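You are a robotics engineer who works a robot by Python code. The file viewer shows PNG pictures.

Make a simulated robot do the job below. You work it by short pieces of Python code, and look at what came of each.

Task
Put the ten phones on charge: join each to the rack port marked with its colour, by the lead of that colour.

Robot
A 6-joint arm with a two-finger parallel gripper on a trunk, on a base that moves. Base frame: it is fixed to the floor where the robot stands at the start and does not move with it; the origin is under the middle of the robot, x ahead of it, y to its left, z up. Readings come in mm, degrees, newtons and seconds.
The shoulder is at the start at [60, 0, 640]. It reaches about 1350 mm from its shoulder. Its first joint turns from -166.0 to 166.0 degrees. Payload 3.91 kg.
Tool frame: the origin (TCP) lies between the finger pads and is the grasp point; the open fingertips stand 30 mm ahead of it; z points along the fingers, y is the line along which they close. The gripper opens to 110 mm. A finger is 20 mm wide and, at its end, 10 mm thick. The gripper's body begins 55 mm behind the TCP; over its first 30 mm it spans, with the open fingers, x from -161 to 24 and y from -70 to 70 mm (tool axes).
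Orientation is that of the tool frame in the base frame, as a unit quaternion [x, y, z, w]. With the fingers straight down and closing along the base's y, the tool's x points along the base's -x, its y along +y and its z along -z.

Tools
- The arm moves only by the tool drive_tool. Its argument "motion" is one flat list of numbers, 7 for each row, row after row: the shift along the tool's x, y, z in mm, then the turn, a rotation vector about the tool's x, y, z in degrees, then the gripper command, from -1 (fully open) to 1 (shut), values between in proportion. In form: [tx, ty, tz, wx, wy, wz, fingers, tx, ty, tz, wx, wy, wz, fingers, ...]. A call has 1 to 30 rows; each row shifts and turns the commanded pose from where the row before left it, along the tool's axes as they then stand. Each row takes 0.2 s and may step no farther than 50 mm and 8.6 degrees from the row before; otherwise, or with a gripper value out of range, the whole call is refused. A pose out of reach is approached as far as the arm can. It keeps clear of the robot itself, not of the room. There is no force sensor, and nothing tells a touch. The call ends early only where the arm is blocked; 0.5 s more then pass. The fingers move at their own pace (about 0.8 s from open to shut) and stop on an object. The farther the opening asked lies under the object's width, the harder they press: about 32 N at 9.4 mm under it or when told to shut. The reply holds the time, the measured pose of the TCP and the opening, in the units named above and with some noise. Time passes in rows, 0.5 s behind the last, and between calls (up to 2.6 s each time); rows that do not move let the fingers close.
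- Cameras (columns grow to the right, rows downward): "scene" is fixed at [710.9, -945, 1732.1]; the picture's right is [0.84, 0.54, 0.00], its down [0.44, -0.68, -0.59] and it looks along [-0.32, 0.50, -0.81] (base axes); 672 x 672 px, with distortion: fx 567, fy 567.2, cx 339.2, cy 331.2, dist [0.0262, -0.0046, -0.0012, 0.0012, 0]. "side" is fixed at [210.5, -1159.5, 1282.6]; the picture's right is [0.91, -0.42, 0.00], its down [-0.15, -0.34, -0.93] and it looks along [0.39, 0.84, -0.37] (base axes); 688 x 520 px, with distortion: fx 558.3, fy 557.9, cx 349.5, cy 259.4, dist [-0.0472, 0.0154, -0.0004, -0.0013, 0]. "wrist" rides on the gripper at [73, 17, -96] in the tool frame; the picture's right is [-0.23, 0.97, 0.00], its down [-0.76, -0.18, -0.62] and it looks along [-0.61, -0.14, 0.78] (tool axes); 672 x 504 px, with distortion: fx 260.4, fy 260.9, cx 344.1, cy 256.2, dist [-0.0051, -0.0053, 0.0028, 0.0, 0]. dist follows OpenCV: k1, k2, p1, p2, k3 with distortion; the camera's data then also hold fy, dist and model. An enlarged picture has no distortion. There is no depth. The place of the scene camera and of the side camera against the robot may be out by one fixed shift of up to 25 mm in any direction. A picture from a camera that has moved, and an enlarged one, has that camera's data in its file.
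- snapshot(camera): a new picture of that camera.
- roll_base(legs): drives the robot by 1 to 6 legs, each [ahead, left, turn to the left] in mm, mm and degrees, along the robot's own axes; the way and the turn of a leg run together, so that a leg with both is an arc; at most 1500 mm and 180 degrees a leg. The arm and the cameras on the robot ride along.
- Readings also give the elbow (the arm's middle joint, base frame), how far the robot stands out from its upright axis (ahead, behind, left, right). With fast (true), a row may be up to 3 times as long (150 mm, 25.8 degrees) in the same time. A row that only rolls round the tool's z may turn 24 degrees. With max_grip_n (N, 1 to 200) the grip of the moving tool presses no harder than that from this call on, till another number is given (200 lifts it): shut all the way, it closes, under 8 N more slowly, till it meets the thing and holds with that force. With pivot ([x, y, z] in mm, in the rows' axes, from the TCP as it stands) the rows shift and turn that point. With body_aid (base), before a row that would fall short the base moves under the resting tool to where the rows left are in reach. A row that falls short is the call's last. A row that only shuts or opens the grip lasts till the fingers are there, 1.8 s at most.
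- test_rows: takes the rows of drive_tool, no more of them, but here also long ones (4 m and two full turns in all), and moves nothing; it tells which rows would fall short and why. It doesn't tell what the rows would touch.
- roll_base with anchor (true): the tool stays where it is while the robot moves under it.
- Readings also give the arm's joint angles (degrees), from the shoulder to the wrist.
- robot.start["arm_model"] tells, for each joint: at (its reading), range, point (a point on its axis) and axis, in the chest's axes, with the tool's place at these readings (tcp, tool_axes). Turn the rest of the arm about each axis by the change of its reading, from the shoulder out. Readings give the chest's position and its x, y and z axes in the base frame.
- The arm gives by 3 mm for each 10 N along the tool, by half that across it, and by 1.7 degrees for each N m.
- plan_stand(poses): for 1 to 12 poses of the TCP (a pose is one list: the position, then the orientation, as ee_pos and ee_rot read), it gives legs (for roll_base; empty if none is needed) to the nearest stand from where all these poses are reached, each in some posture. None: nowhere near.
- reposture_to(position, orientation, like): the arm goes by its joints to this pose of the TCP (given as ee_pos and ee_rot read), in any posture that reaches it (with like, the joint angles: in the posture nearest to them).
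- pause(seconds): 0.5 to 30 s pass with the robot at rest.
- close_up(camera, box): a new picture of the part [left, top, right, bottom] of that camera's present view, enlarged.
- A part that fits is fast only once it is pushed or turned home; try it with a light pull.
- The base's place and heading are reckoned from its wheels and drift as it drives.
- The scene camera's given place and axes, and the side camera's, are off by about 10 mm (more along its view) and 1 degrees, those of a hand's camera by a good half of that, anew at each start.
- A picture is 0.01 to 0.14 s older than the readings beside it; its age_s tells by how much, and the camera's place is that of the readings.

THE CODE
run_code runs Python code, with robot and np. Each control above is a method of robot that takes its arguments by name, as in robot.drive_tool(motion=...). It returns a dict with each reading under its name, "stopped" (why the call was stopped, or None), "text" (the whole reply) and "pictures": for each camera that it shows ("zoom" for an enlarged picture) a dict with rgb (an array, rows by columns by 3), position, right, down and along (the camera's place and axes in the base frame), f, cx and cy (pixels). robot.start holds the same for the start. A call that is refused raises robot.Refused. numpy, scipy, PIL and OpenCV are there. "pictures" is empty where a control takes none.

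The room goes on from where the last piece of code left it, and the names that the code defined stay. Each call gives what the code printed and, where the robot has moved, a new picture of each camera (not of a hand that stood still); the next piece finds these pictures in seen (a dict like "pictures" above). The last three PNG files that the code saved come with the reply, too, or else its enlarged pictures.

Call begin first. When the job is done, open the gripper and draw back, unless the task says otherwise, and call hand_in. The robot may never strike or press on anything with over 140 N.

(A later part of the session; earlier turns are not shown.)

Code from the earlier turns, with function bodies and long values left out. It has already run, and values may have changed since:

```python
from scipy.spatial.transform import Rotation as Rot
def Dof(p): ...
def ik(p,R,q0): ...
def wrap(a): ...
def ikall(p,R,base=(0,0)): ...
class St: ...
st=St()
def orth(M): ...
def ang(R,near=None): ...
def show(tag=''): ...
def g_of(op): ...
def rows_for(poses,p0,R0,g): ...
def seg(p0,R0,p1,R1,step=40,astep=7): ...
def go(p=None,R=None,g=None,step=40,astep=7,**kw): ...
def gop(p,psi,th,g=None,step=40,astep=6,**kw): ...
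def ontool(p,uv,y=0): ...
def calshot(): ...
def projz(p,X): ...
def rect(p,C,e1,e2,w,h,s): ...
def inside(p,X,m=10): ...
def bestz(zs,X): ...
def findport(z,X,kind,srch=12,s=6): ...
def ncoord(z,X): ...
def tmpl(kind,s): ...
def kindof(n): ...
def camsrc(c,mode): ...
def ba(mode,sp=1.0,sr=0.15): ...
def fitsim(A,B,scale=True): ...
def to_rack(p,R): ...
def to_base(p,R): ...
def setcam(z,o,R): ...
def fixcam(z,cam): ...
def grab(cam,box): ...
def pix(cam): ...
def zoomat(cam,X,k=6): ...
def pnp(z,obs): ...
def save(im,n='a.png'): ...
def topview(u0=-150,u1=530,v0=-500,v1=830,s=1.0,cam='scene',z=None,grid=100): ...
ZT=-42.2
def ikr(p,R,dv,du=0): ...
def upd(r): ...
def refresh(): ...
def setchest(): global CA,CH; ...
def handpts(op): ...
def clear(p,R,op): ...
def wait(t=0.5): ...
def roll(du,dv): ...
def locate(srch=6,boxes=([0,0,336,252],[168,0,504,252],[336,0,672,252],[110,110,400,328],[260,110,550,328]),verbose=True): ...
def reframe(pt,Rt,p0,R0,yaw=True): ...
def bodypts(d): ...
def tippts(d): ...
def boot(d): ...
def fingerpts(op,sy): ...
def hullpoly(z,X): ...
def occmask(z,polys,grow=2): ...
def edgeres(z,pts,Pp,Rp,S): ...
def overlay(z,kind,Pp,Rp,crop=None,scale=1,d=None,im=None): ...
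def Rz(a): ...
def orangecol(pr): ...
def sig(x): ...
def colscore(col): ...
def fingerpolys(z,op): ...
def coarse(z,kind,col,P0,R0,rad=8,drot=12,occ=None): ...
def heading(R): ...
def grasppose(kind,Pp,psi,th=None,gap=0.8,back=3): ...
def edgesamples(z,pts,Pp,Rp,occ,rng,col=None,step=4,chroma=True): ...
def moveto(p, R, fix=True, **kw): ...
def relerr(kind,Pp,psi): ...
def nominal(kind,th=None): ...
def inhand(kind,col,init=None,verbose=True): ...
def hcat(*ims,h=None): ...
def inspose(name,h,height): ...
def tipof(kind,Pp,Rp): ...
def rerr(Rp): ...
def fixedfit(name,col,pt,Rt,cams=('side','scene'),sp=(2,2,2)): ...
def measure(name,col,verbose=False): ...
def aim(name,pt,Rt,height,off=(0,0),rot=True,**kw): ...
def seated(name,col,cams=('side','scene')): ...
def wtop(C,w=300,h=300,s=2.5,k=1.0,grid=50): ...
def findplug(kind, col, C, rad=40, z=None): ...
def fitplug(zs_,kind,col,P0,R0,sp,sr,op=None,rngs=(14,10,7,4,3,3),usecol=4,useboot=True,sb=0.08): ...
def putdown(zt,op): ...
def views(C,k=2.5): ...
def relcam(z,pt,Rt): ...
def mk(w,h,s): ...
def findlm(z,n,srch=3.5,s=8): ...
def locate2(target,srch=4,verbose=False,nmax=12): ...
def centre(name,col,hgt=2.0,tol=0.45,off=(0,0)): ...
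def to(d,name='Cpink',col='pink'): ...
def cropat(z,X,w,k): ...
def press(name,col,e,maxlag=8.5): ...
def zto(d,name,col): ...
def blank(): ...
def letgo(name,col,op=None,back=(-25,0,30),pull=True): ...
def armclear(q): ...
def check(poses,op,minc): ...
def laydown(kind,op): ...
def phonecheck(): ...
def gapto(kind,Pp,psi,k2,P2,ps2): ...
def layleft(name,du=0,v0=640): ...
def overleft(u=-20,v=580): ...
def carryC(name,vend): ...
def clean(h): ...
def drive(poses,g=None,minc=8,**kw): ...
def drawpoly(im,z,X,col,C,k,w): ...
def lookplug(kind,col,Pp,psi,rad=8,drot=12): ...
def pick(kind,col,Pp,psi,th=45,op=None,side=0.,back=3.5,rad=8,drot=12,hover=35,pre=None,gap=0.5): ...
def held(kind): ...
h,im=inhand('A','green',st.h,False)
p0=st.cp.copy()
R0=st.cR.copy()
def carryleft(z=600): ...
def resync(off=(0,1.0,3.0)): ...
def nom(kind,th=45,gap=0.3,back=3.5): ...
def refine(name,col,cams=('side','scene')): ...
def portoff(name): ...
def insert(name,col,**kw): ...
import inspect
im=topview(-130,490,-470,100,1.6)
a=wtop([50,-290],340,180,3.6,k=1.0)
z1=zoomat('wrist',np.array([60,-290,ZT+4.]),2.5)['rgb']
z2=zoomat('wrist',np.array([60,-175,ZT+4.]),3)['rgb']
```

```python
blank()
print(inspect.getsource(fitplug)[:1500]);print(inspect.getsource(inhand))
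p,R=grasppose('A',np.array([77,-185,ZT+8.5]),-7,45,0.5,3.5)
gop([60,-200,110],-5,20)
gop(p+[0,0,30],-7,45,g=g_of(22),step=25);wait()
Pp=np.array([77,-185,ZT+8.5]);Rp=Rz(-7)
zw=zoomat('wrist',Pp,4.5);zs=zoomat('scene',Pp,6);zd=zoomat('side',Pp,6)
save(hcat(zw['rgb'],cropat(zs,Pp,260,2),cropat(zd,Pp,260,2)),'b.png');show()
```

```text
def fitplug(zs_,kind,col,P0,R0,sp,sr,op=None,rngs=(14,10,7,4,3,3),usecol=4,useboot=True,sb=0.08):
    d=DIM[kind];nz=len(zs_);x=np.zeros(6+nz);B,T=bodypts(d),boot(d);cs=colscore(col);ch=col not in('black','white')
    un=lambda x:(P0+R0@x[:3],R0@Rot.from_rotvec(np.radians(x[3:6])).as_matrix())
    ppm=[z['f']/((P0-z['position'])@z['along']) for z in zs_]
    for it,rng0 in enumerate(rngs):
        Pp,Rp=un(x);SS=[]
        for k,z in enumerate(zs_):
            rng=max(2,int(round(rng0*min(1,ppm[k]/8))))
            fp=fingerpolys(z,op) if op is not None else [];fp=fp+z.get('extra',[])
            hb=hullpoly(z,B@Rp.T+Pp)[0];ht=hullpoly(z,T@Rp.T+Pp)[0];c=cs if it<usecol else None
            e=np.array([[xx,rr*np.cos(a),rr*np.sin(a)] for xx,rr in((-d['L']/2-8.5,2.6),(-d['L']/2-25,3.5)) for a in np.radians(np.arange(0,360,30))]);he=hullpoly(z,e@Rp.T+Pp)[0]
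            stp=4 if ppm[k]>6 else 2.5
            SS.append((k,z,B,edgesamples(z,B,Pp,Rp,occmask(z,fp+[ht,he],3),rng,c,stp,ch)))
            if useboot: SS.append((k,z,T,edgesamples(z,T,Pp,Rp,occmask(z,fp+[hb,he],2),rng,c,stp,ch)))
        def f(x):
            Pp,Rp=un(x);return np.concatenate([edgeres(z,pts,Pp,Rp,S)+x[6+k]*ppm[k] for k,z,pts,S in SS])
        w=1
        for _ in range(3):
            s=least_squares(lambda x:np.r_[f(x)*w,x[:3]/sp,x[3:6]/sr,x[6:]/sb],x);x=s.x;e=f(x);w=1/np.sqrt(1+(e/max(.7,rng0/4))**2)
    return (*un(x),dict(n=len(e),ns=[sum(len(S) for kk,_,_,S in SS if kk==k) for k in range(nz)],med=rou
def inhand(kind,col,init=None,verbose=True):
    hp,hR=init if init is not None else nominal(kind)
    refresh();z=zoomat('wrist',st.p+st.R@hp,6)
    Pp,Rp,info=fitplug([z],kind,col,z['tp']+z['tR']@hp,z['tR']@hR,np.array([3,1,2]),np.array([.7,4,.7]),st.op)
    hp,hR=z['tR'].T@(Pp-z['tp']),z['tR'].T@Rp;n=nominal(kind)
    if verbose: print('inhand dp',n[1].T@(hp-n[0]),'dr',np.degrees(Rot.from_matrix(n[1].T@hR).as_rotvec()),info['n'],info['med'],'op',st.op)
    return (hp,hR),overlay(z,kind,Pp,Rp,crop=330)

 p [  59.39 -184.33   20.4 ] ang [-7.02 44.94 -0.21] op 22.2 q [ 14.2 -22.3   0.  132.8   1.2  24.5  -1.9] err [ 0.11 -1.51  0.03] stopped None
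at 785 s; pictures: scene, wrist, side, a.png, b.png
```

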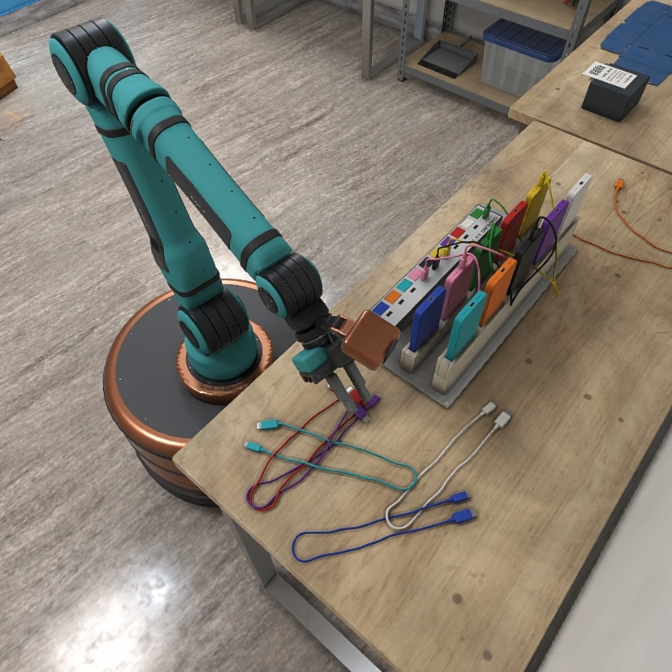

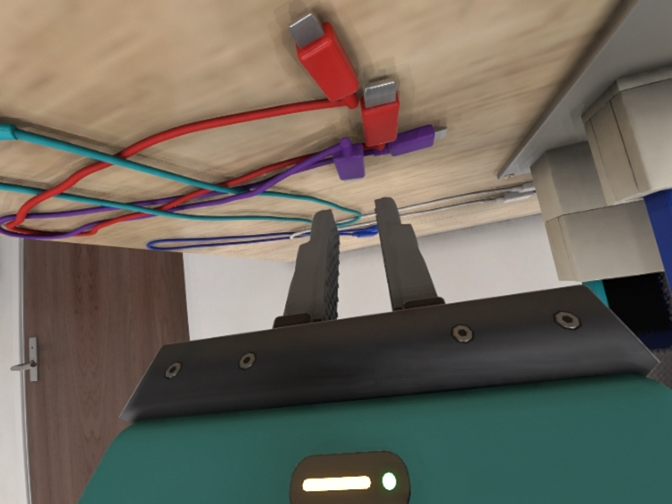

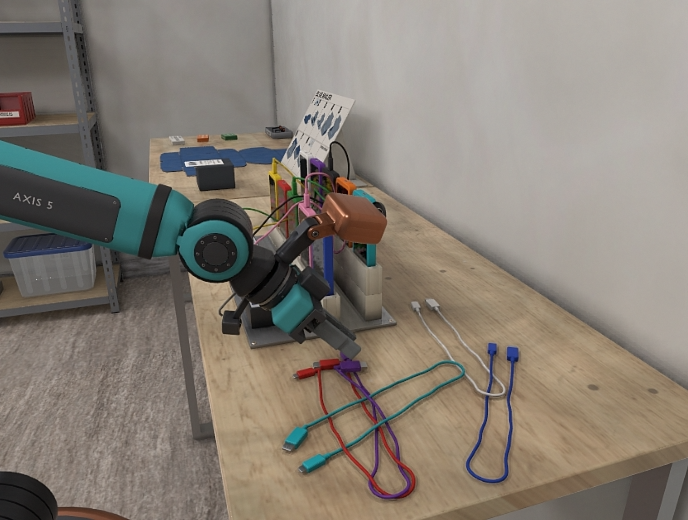

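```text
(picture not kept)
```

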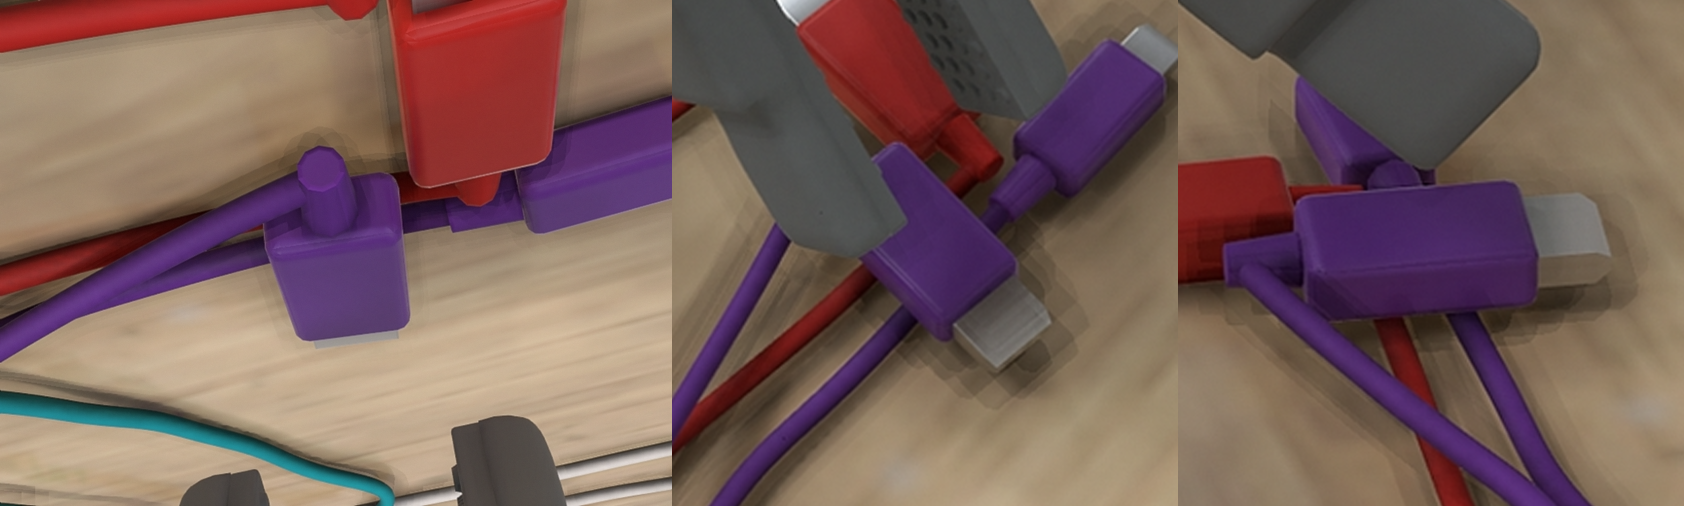

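```python
blank()
def fit3(kind,col,Pp,Rp,sp=(4,4,2),sr=(4,6,8),cams=('wrist','scene','side'),rngs=(14,10,7,4,3,3)):
    zs_=[]
    for cam in cams:
        z=zoomat(cam,Pp,4.5 if cam=='wrist' else 6)
        z['extra']=fingerpolys(z if cam=='wrist' else dict(z,tp=st.p,tR=st.R),st.op);zs_.append(z)
    P2,R2,info=fitplug(zs_,kind,col,Pp,Rp,np.array(sp,float),np.array(sr,float),None,rngs=rngs)
    print('fit3',P2,'h',P2[2]-ZT,'head %.1f'%heading(R2),'tilt',np.degrees(Rot.from_matrix(Rz(heading(R2)).T@R2).as_rotvec()),info['ns'],info['med'])
    return P2,R2,np.hstack([overlay(z,kind,P2,R2,crop=330 if z is zs_[0] and cams[0]=='wrist' else 200,scale=1.3 if z is zs_[0] and cams[0]=='wrist' else 2.145) for z in zs_])
ZT0=ZT
ZT=ZT0+4
try: Pp,ps,im0=lookplug('A','purple',[77,-185],-7)
finally: ZT=ZT0
P2,R2,im=fit3('A','purple',Pp,Rz(ps))
save(hcat(im0,im),'b.png')
```

```text
look A purple [  80.25 -185.03  -33.66] psi -10.1 score 0.49 106 0.71 bias 0.00
fit3 [  79.64 -184.81  -33.52] h 8.683148745874128 head -10.1 tilt [ 4.32  0.82 -0.03] [105, 58, 100] 0.44
at 785 s; pictures: a.png, b.png
```

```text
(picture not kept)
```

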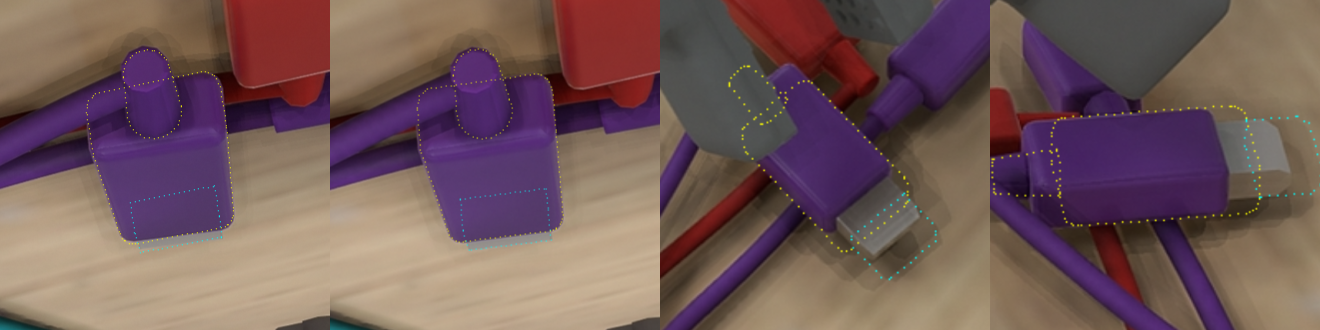

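```python
blank()
def lowto(kind,col,Pp,psi,th,gap,back,side,hts,dz=0):
    global ZT
    ims=[]
    for hgt in hts:
        p,R=grasppose(kind,Pp,psi,th,gap,back);p=p+Rz(psi)@np.array([0,side,0])
        moveto(p+[0,0,hgt],R,step=8 if hgt else 5,minc=-4);wait();st.psi=psi
        ZT=ZT0+dz
        try: Pp,ps,im=lookplug(kind,col,Pp,psi,0)
        finally: ZT=ZT0
        psi=psi+wrap(ps-psi);ims.append(im);print('  err',st.p-st.cp)
    return Pp,psi,np.hstack(ims)
Pp,ps,im=lowto('A','purple',P2,-10,45,3.0,1.5,-0.5,(12,0),dz=4.2)
zw=zoomat('wrist',Pp,4.5);zs=zoomat('scene',Pp,6);zd=zoomat('side',Pp,6)
save(hcat(zw['rgb'],cropat(zs,Pp,260,2),cropat(zd,Pp,260,2)),'b.png');save(im,'c.png');show()
```

```text
look A purple [  79.09 -184.61  -33.41] psi -10.1 score 0.00 107 0.62 bias 0.08
  err [-0.52 -1.5  -0.25]
look A purple [  79.72 -185.75  -33.2 ] psi -9.2 score 0.00 100 0.9 bias -0.12
  err [ 0.54 -2.85  0.36]
 p [  64.45 -183.67   -6.22] ang [-10.48  44.79  -0.16] op 22.2 q [ 12.6 -20.8   0.  134.7  -8.1  21.5  10.3] err [ 0.54 -2.85  0.36] stopped None
at 789 s; pictures: scene, wrist, side, a.png, b.png, c.png
```

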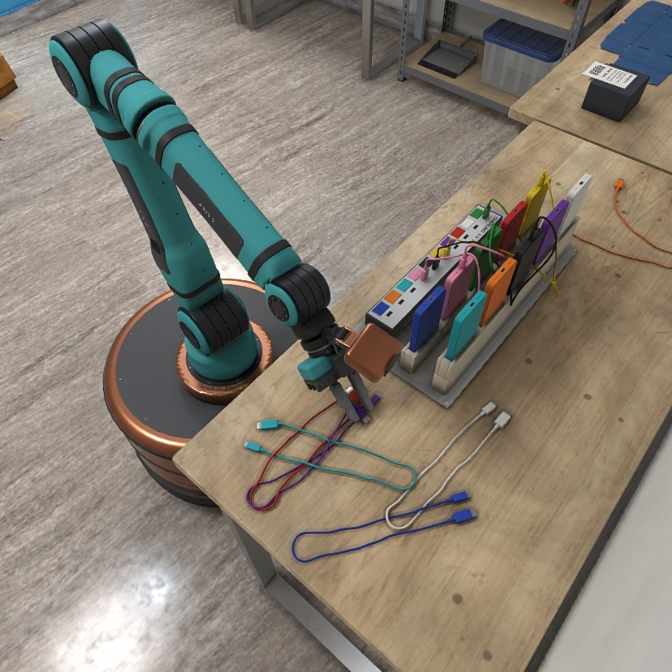

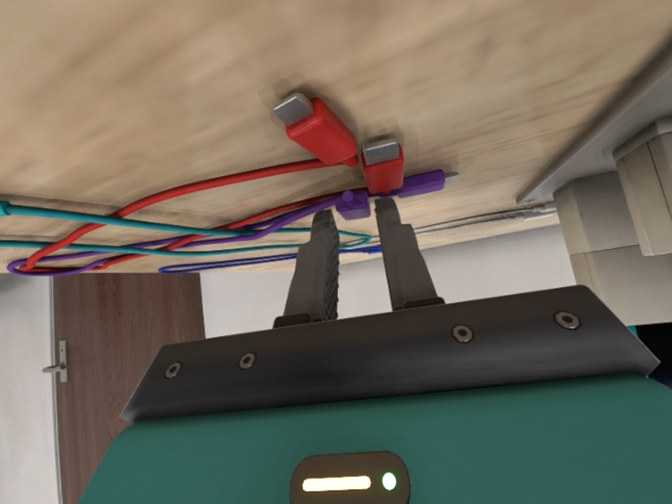

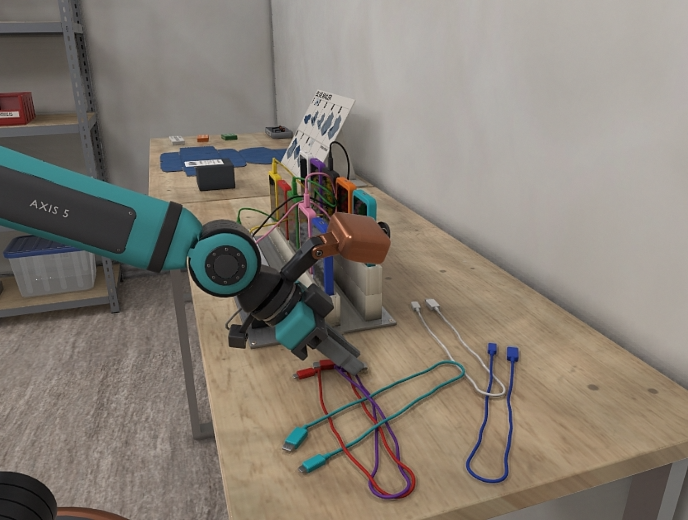

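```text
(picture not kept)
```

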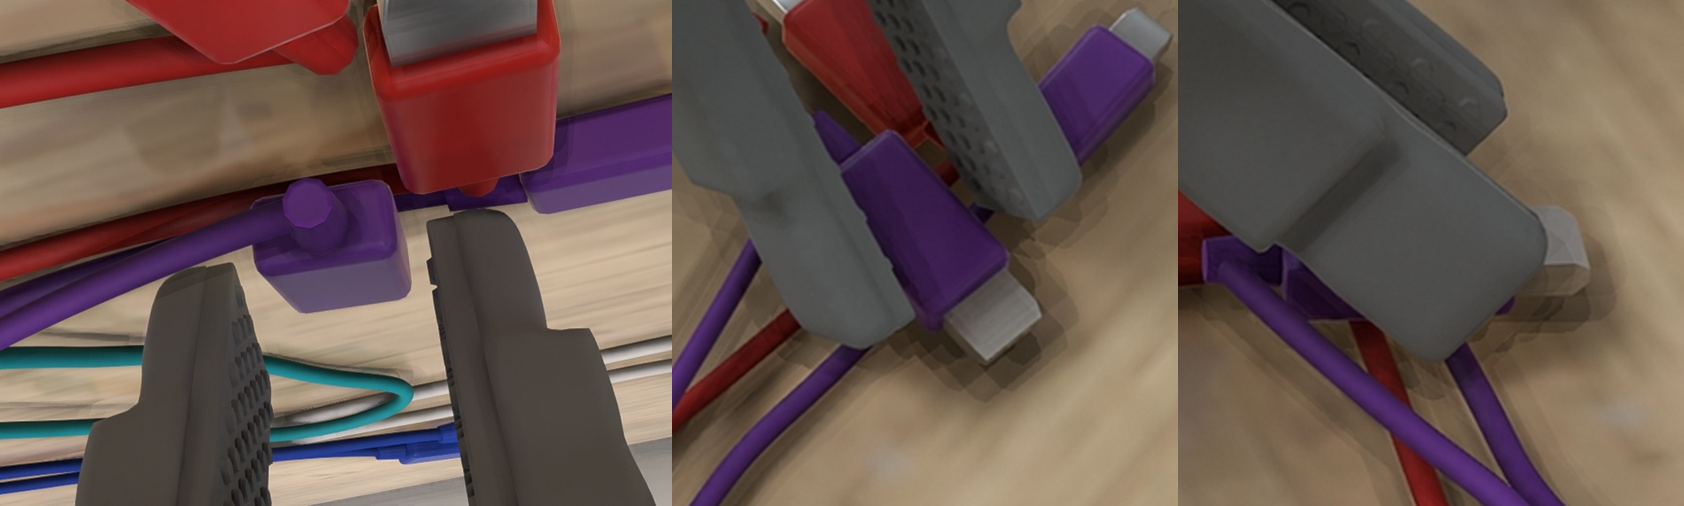

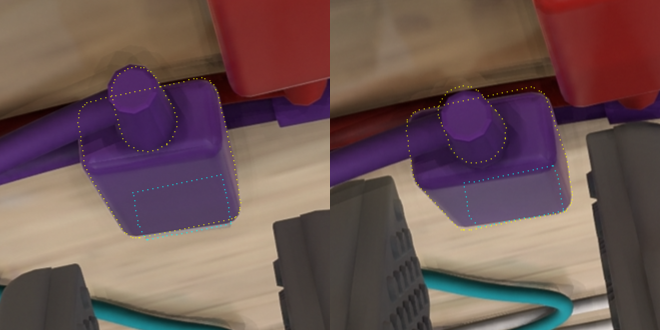

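```python
blank()
go(st.cp+[-1,-1,-1.2],step=3,minc=-4);wait(0.3)
go(g=1.0,minc=-4);wait(0.5)
go(st.cp+[0,-5,22],step=5,minc=-4);wait();print(st.op)
p0,R0=grasppose('A',np.zeros(3),0,45,2.2,2)
h,im=inhand('A','purple',(-R0.T@p0,R0.T),False);st.h=st.h0=clean(h);st.th=45
print('  in hand',R0@(h[0]+R0.T@p0),np.degrees(Rot.from_matrix(R0@h[1]).as_rotvec()))
save(hcat(im,views(np.array([80,-220,ZT+10]),5)),'b.png');show()
```

```text
Traceback (most recent call last):
  File "code106", line 2, in <module>
    go(st.cp+[-1,-1,-1.2],step=3,minc=-4);wait(0.3)
                                          ~~~~^^^^^
  File "code17", line 56, in wait
    def wait(t=0.5): upd(robot.pause(seconds=t));refresh()
                         ~~~~~~~~~~~^^^^^^^^^^^
Refused: 0.3 is not a number from 0.5 to 30
at 790 s; pictures: scene, wrist, side, a.png
```

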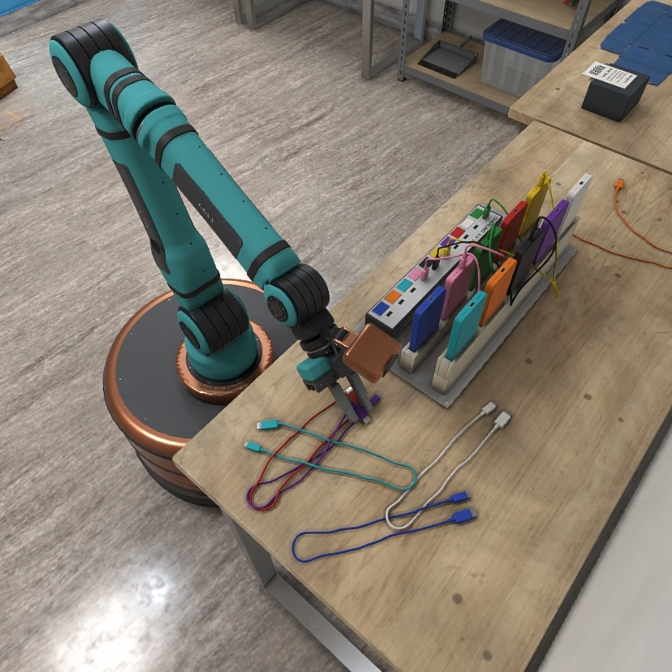

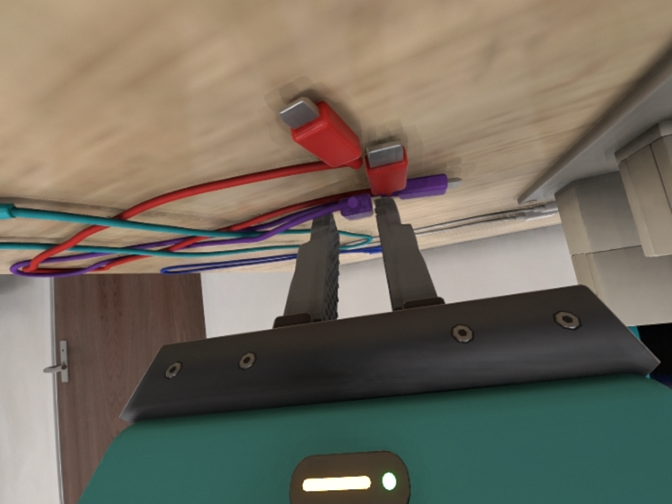

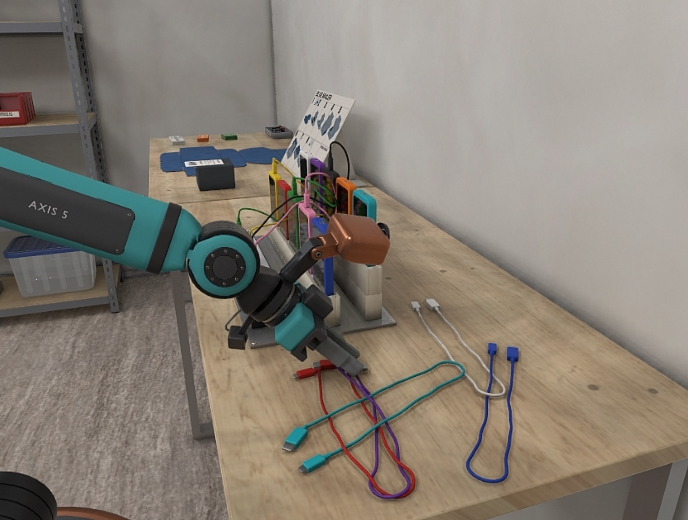

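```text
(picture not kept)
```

```python
blank()
go(st.cp+[0,1,0],g=1.0,minc=-4);wait(0.5)
go(st.cp+[0,-5,22],step=5,minc=-4);wait();print(st.op)
p0,R0=grasppose('A',np.zeros(3),0,45,2.2,2)
h,im=inhand('A','purple',(-R0.T@p0,R0.T),False);st.h=st.h0=clean(h);st.th=45
print('  in hand',R0@(h[0]+R0.T@p0),np.degrees(Rot.from_matrix(R0@h[1]).as_rotvec()))
save(hcat(im,views(np.array([80,-220,ZT+10]),5)),'b.png');show()
```

```text
14.9
  in hand [-0.98 -0.23  2.22] [-0.21 -0.23 -0.35]
 p [  63.86 -190.09   12.68] ang [-10.5   44.89  -0.1 ] op 14.9 q [ 13.5 -21.6   0.  133.1  -5.8  23.7   7.4] err [ 0.95 -4.27 -1.53] stopped None
at 793 s; pictures: scene, wrist, side, a.png, b.png
```

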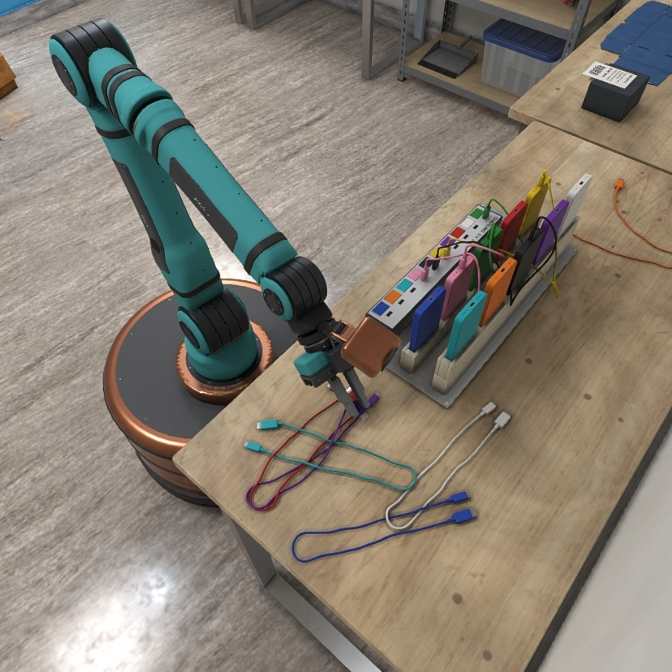

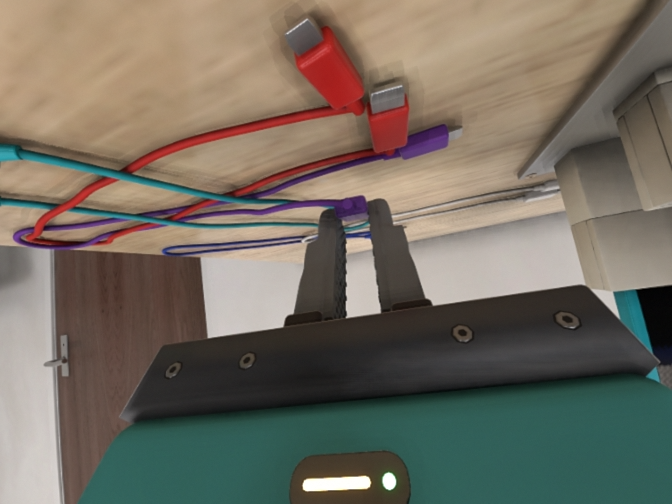

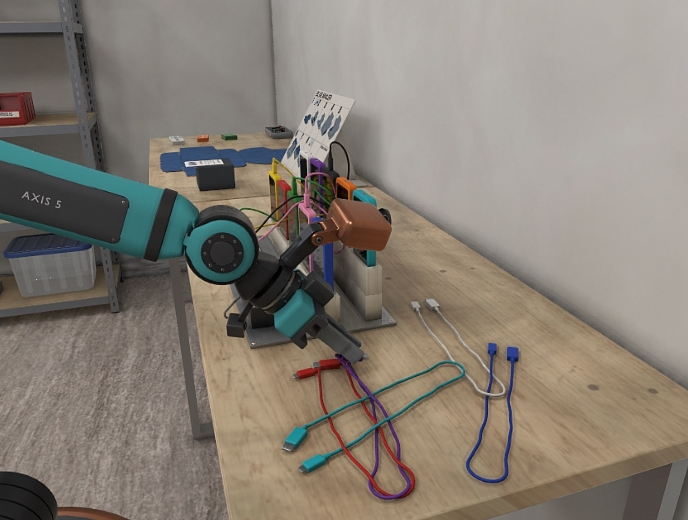

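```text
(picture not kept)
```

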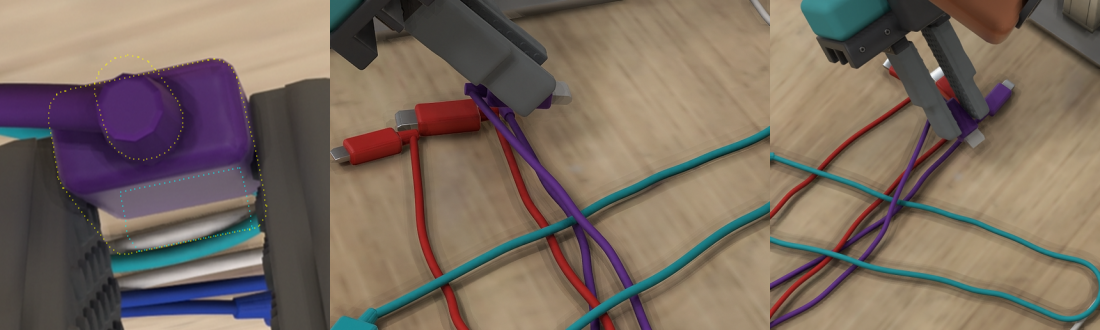

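```python
blank()
gop([90,-225,45],0,45,step=10)
gop([135,-258,35],15,45,step=10)
gop([152,-258,12],20,45,step=10);wait();held('A')
print(st.p+st.R@st.h[0])
save(views(np.array([130,-270,ZT+10]),4.5),'b.png');show()
```

```text
[ 166.93 -255.85  -11.4 ]
 p [ 152.46 -260.93   12.18] ang [19.68 44.91 -0.32] op 14.9 q [ 29.5  -8.    0.  122.3  48.1  40.  -74. ] err [ 0.46 -2.93  0.18] stopped None
at 798 s; pictures: scene, wrist, side, a.png, b.png
```

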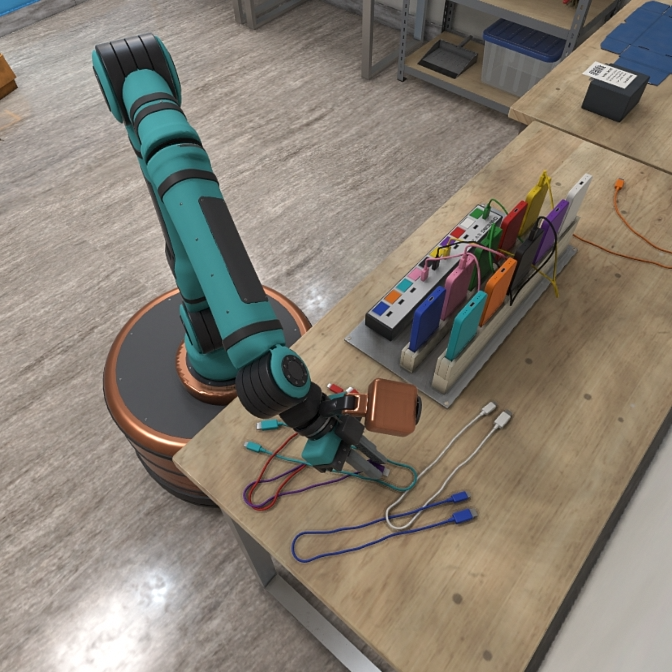

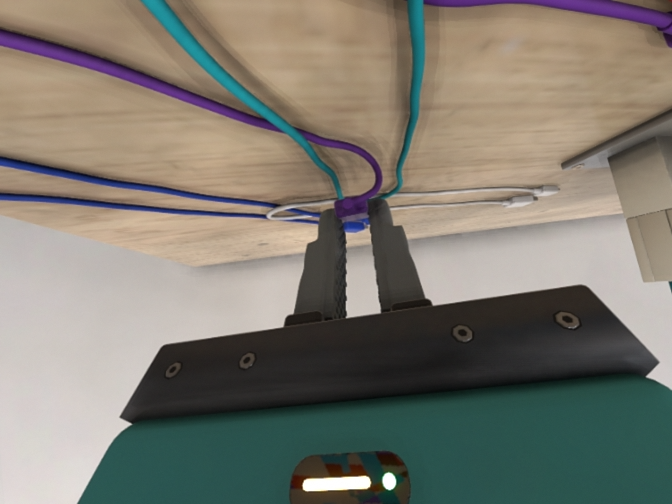

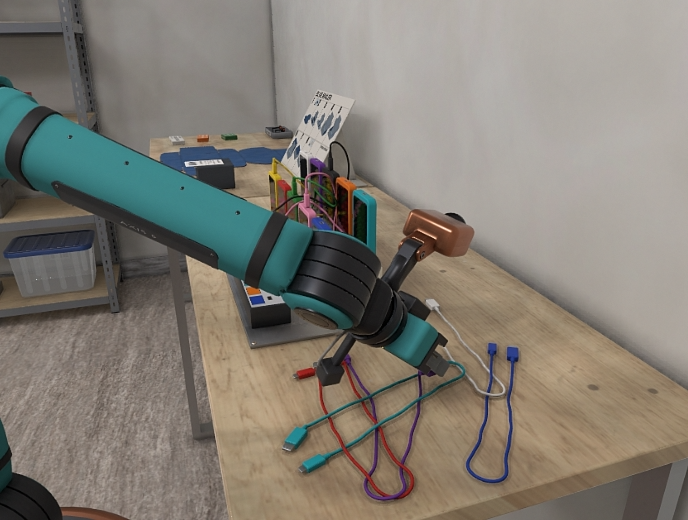

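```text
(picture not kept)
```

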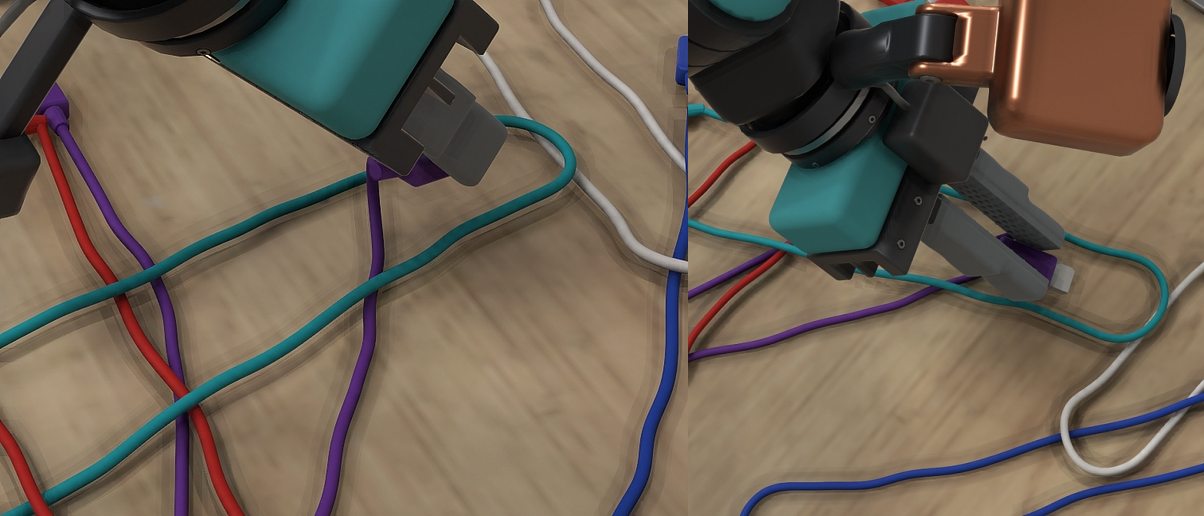

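```python
blank()
go(st.cp+[0,9,-10],step=6)
laydown('A',20)
gop([60,-300,150],-30,10);wait()
a=wtop([80,-290],340,280,3,k=1.0)
save(a,'top.png');save(views(np.array([60,-380,ZT+4.]),6),'c.png');show()
```

```text
p [  59.26 -303.58  149.22] ang [-29.87  10.26  -0.12] op 19.7 q [ 26.2 -10.8   0.  104.2  -1.8  76.3  10. ] err [-0.74 -3.58 -0.78] stopped None
at 805 s; pictures: scene, wrist, side, a.png, top.png, c.png
```

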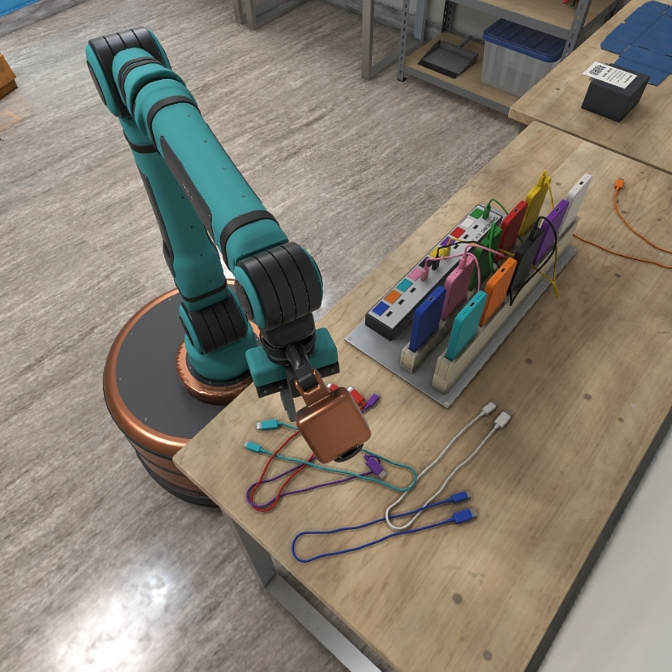

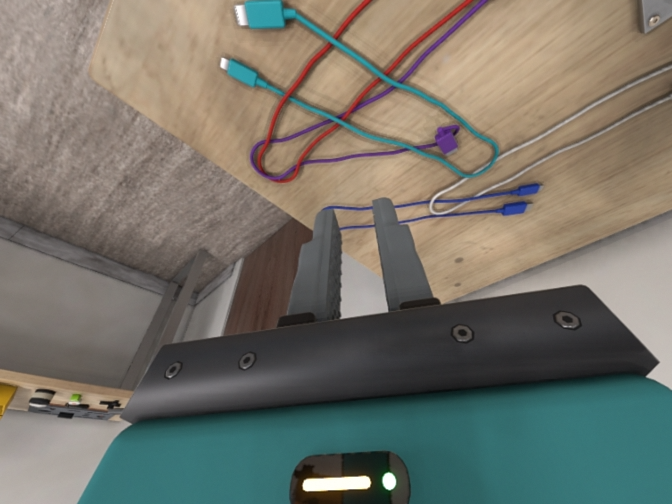

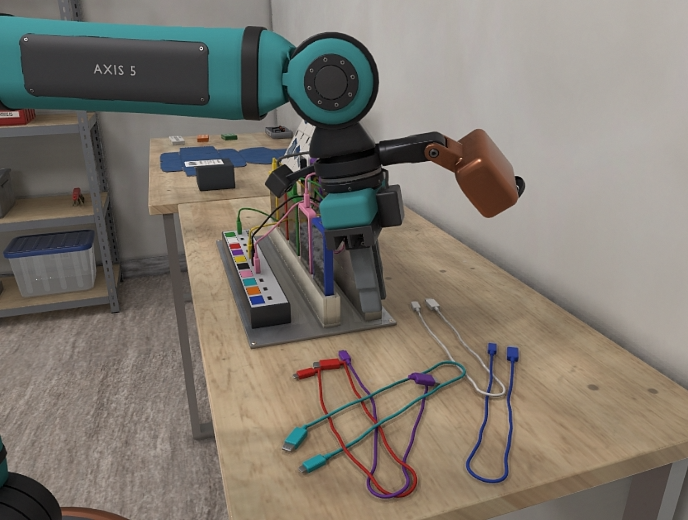

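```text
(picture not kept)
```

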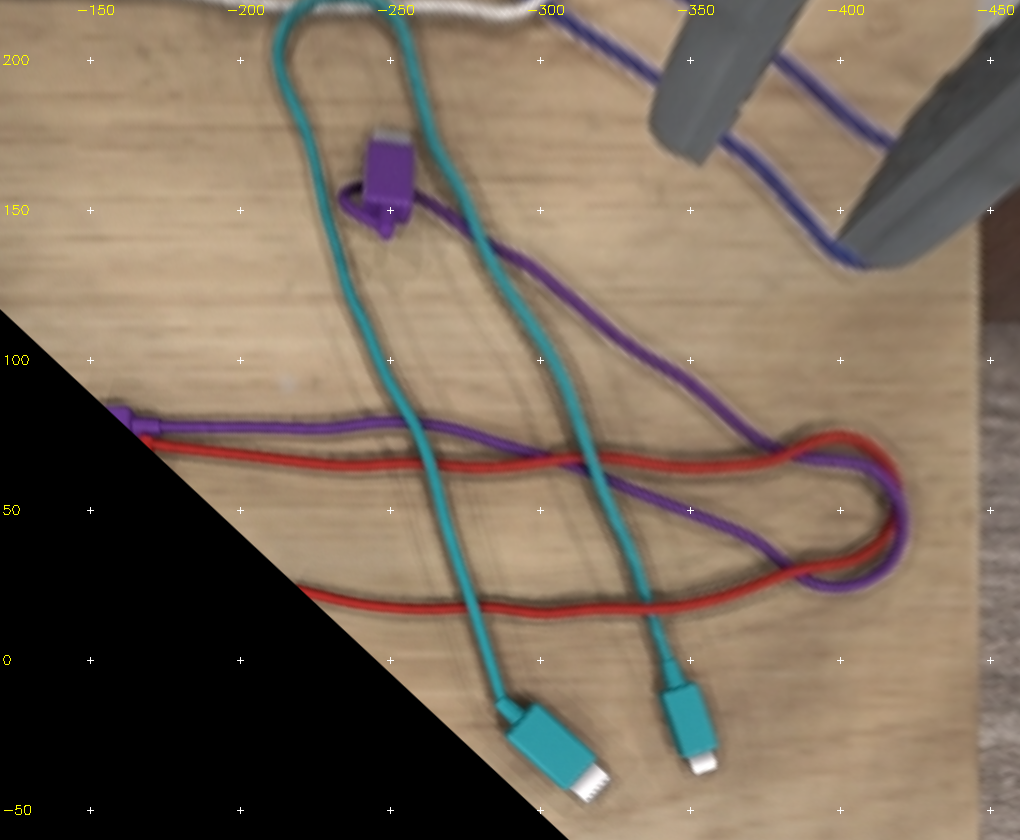

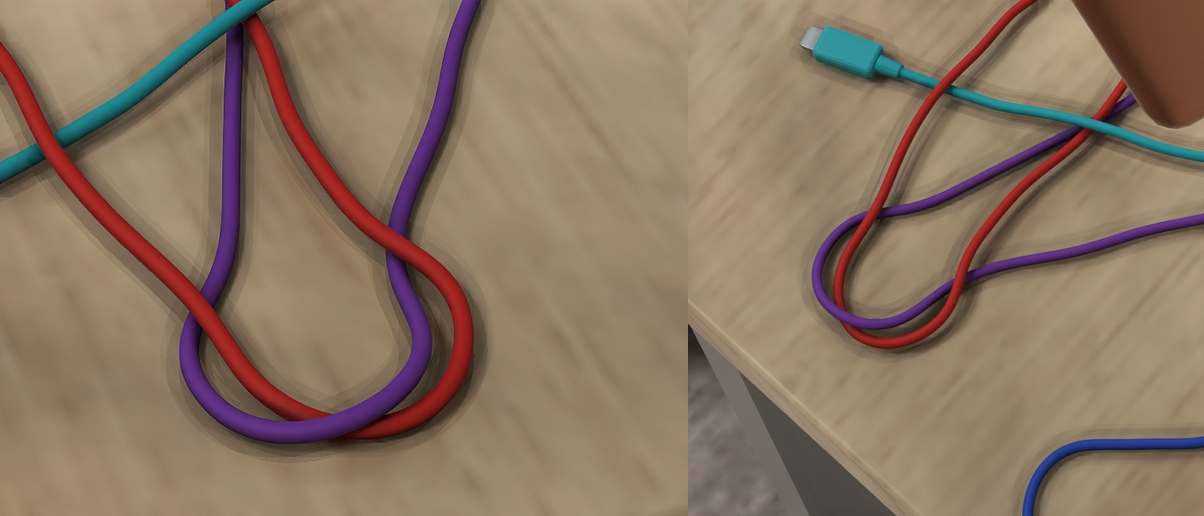

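```python
blank()
Pp,ps=findplug('A','teal',[-29,-304],25,z=zoomat('scene',np.array([-29,-304,ZT]),5))
for th in (45,40,35,30):
    q=st.q.copy()
    for f in np.linspace(0,1,12)[1:]:
        p,R=grasppose('A',Pp,-30+(-135+30)*f,10+(th-10)*f,0.5,3.5)
        r=ik(*to_base(p+[0,0,100*(1-f)],R),q);q=r[0] if isinstance(r,tuple) else r
    print(th,r,armclear(q))
```

```text
find A teal [ -29.  -300.5  -37.7] 228 0.73
45 (array([ 14.03,  -3.42,   0.  , 120.84, -34.27,  93.  , 134.86]), True) (np.float64(60.9840516648664), 'front')
40 (array([ 15.44,  -4.82,   0.  , 120.77, -31.36,  90.08, 133.09]), True) (np.float64(73.47855099812162), 'front')
35 (array([ 17.01,  -6.18,   0.  , 120.79, -28.27,  87.18, 131.11]), True) (np.float64(86.92324465643173), 'front')
30 (array([ 18.73,  -7.49,   0.  , 120.9 , -24.99,  84.33, 128.87]), True) (np.float64(100.92706503794952), 'front')
at 805 s; pictures: a.png
```

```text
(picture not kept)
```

```python
blank()
gop([0,-280,110],-135,25);wait()
Pp,ps=findplug('A','teal',[-29,-303],25)
Pp,ps,im0=lookplug('A','teal',Pp,ps)
im=pick('A','teal',Pp,ps,th=42,op=24)
save(np.hstack([im0,im]),'b.png');show()
```

```text
find A teal [ -28.5 -301.   -37.7] 228 0.60
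look A teal [ -29.25 -301.6   -37.91] psi -132.8 score 0.53 192 0.36 bias -0.12
look A teal [ -30.19 -304.28  -37.73] psi -132.7 score 0.50 131 0.27 bias 0.01
look A teal [ -31.13 -304.78  -37.66] psi -132.5 score 0.50 118 0.18 bias -0.04
look A teal [ -30.   -303.44  -37.9 ] psi -132.4 score 0.00 112 0.17 bias -0.08
  to go [-1.54  0.24 -0.49] give -0.0
  opening 14.6
  in hand [-0.65 -0.11 -0.51] [-0.16  0.29  0.22]
 p [ -20.01 -291.96   -1.32] ang [-132.75   42.26    0.02] op 14.6 q [ 14.4  -5.3   0.  120.5 -33.7  91.7 131.8] err [-0.68 -3.2  -0.67] stopped None
at 817 s; pictures: scene, wrist, side, a.png, b.png
```

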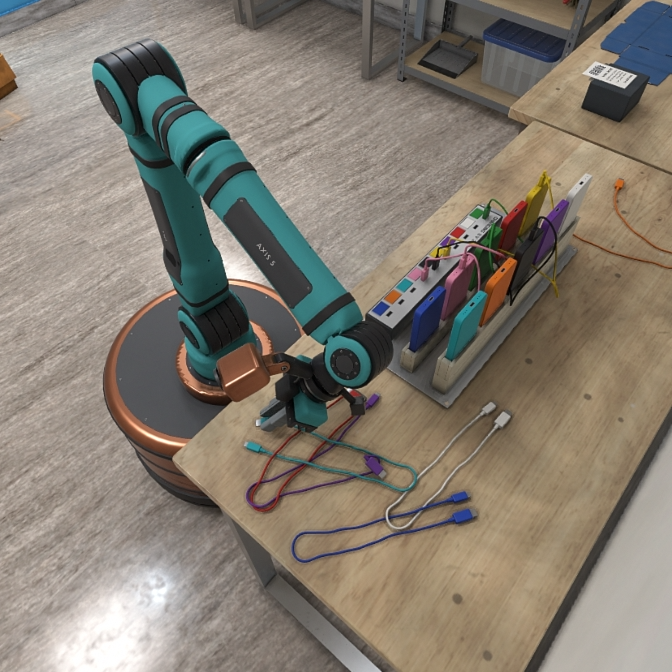

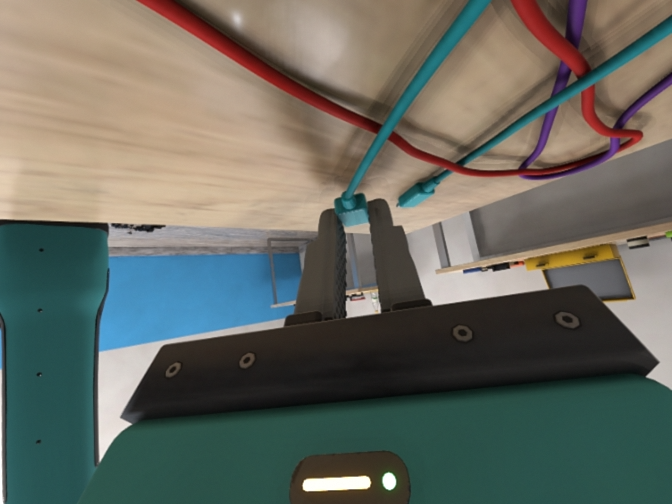

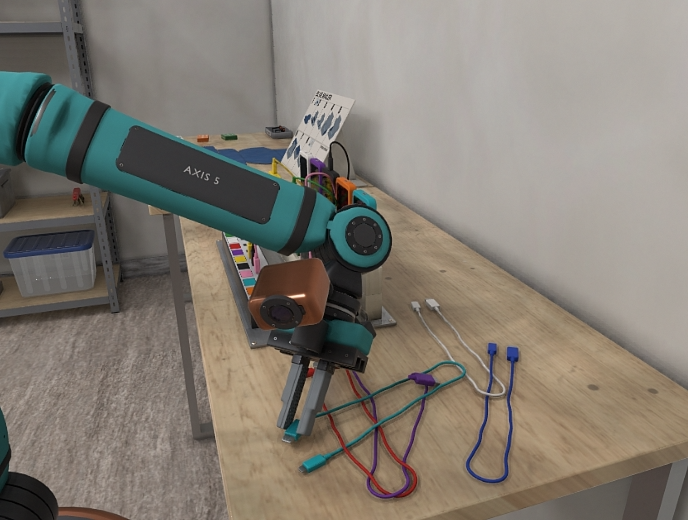

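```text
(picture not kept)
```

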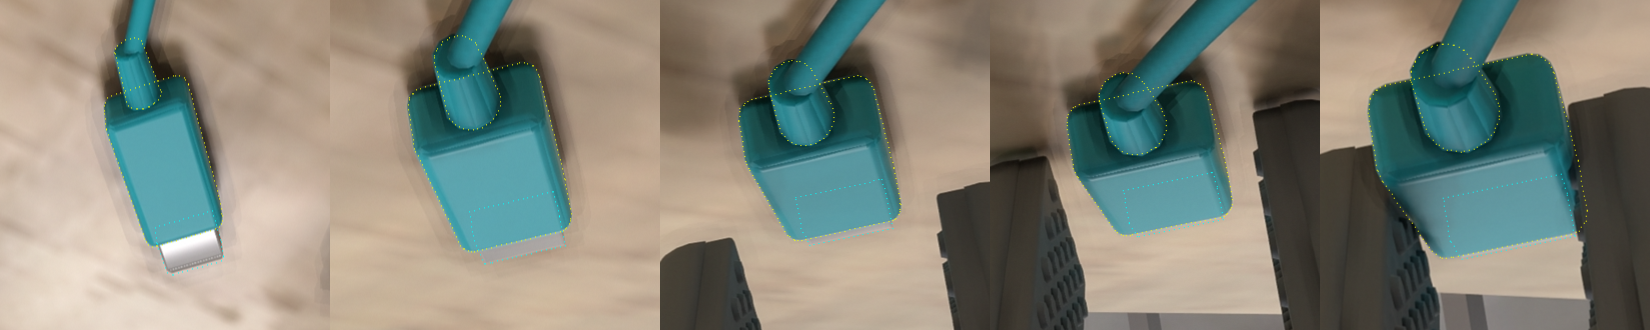

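```python
blank()
gop([20,-275,40],-120,42,step=12)
gop([110,-240,110],-90,45,step=15)
gop([205,-215,215],-60,50,step=15);wait();held('A')
a=views(np.array([130,-270,30.]),3)
gop([190,-255,290],-50,55,step=15)
gop([100,-305,385],-45,65,step=15);wait();held('A')
save(np.vstack([a,views(np.array([80,-300,10.]),3)]),'b.png');show()
```

```text
p [ 100.31 -308.26  385.05] ang [-45.02  65.18   0.14] op 14.6 q [ 14.6 -17.1   0.   96.8 -44.9  50.1  50.1] err [ 0.31 -3.26  0.05] stopped None
at 829 s; pictures: scene, wrist, side, a.png, b.png
```

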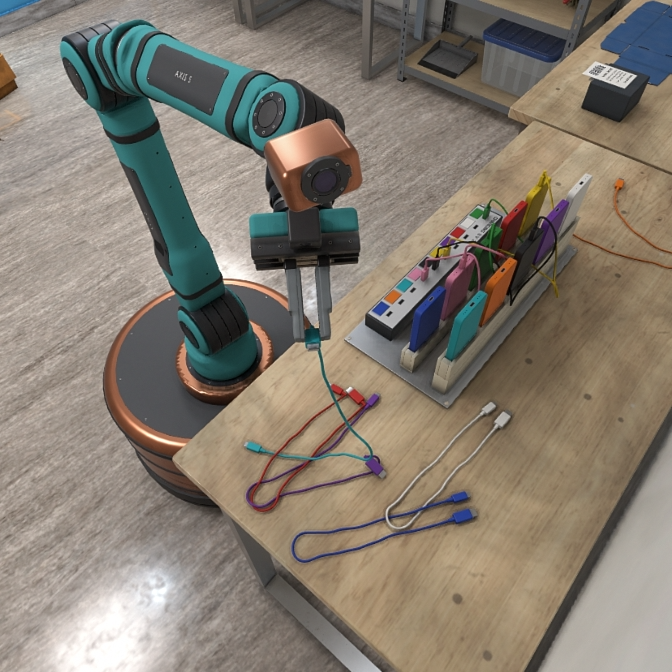

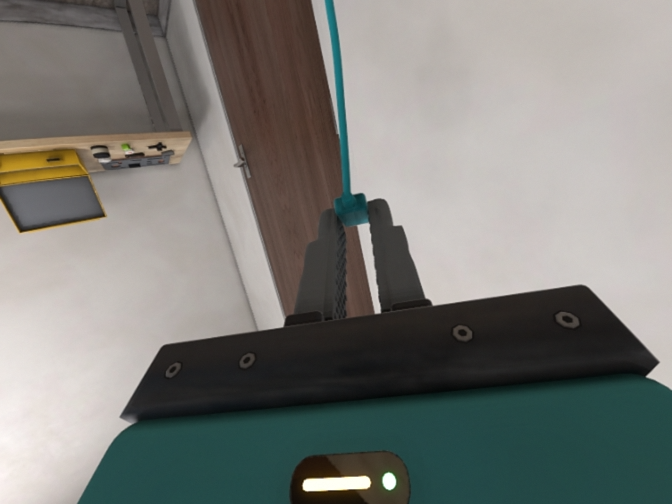

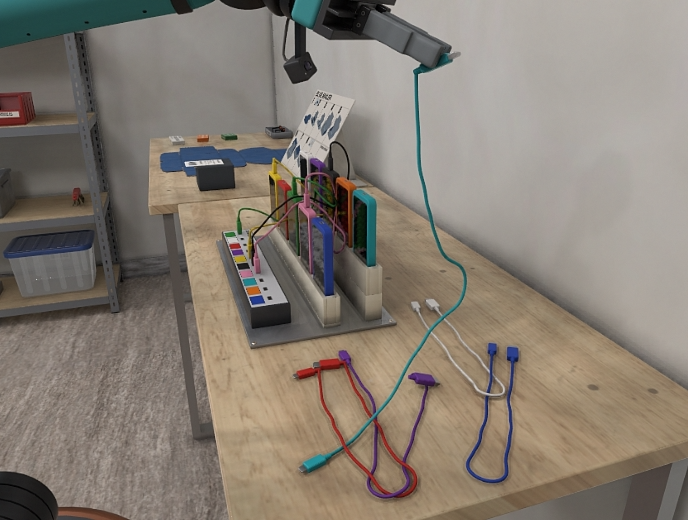

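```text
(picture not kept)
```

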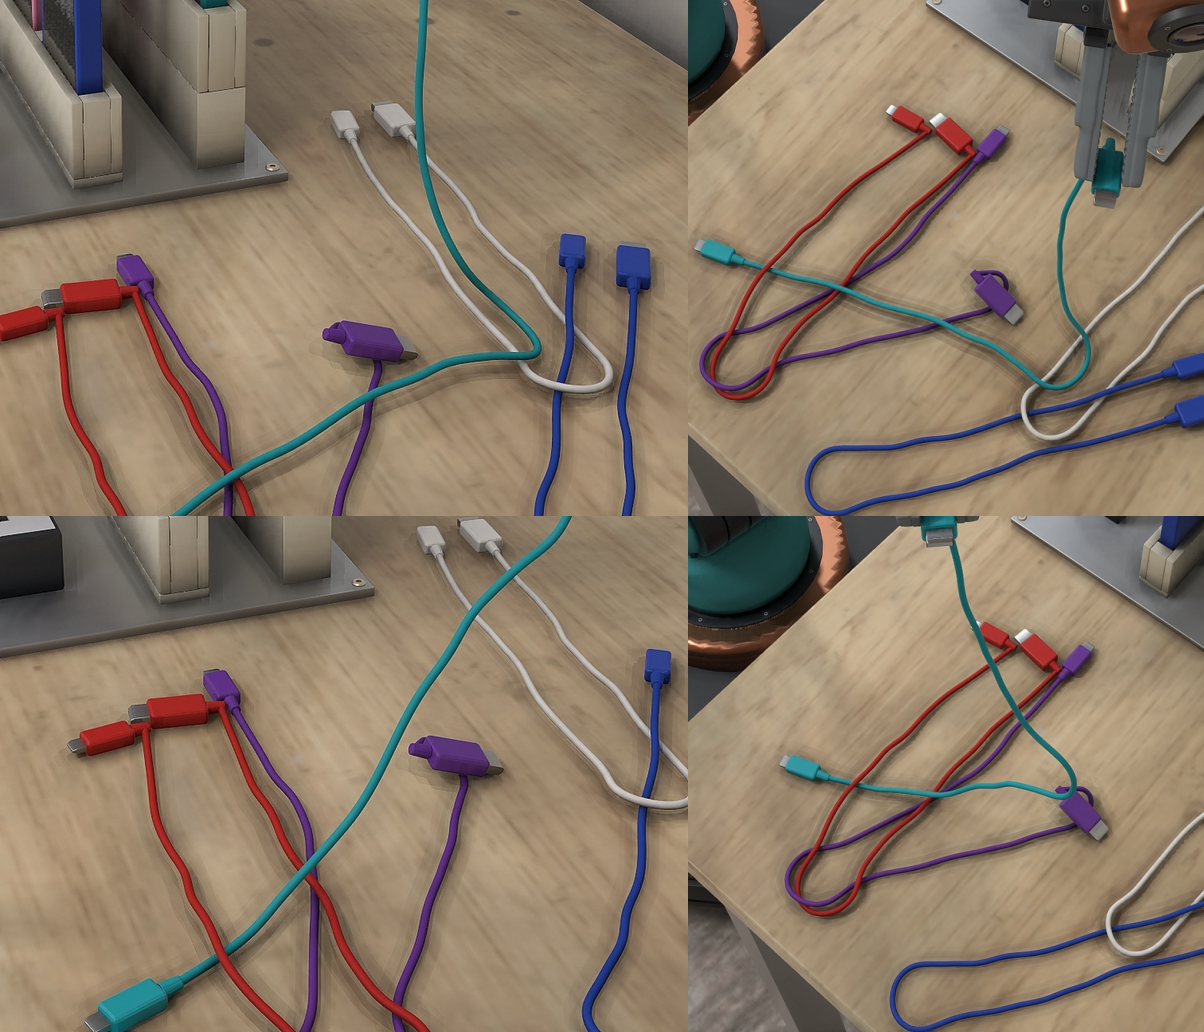

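```python
blank()
gop([70,-335,460],-45,70,step=12);wait();a=views(np.array([30,-330,0.]),4)
gop([65,-340,520],-45,75,step=8);wait();b=views(np.array([30,-330,0.]),4)
gop([65,-340,575],-45,80,step=8);wait(1);c=views(np.array([30,-330,0.]),4);held('A')
save(np.vstack([a,b,c]),'b.png');show()
```

```text
p [  63.89 -341.02  575.81] ang [-44.87  79.96  -0.1 ] op 14.6 q [ 19.3 -15.6   0.   79.7 -44.9  47.3  40.2] err [-1.11 -1.02  0.81] stopped None
at 837 s; pictures: scene, wrist, side, a.png, b.png
```

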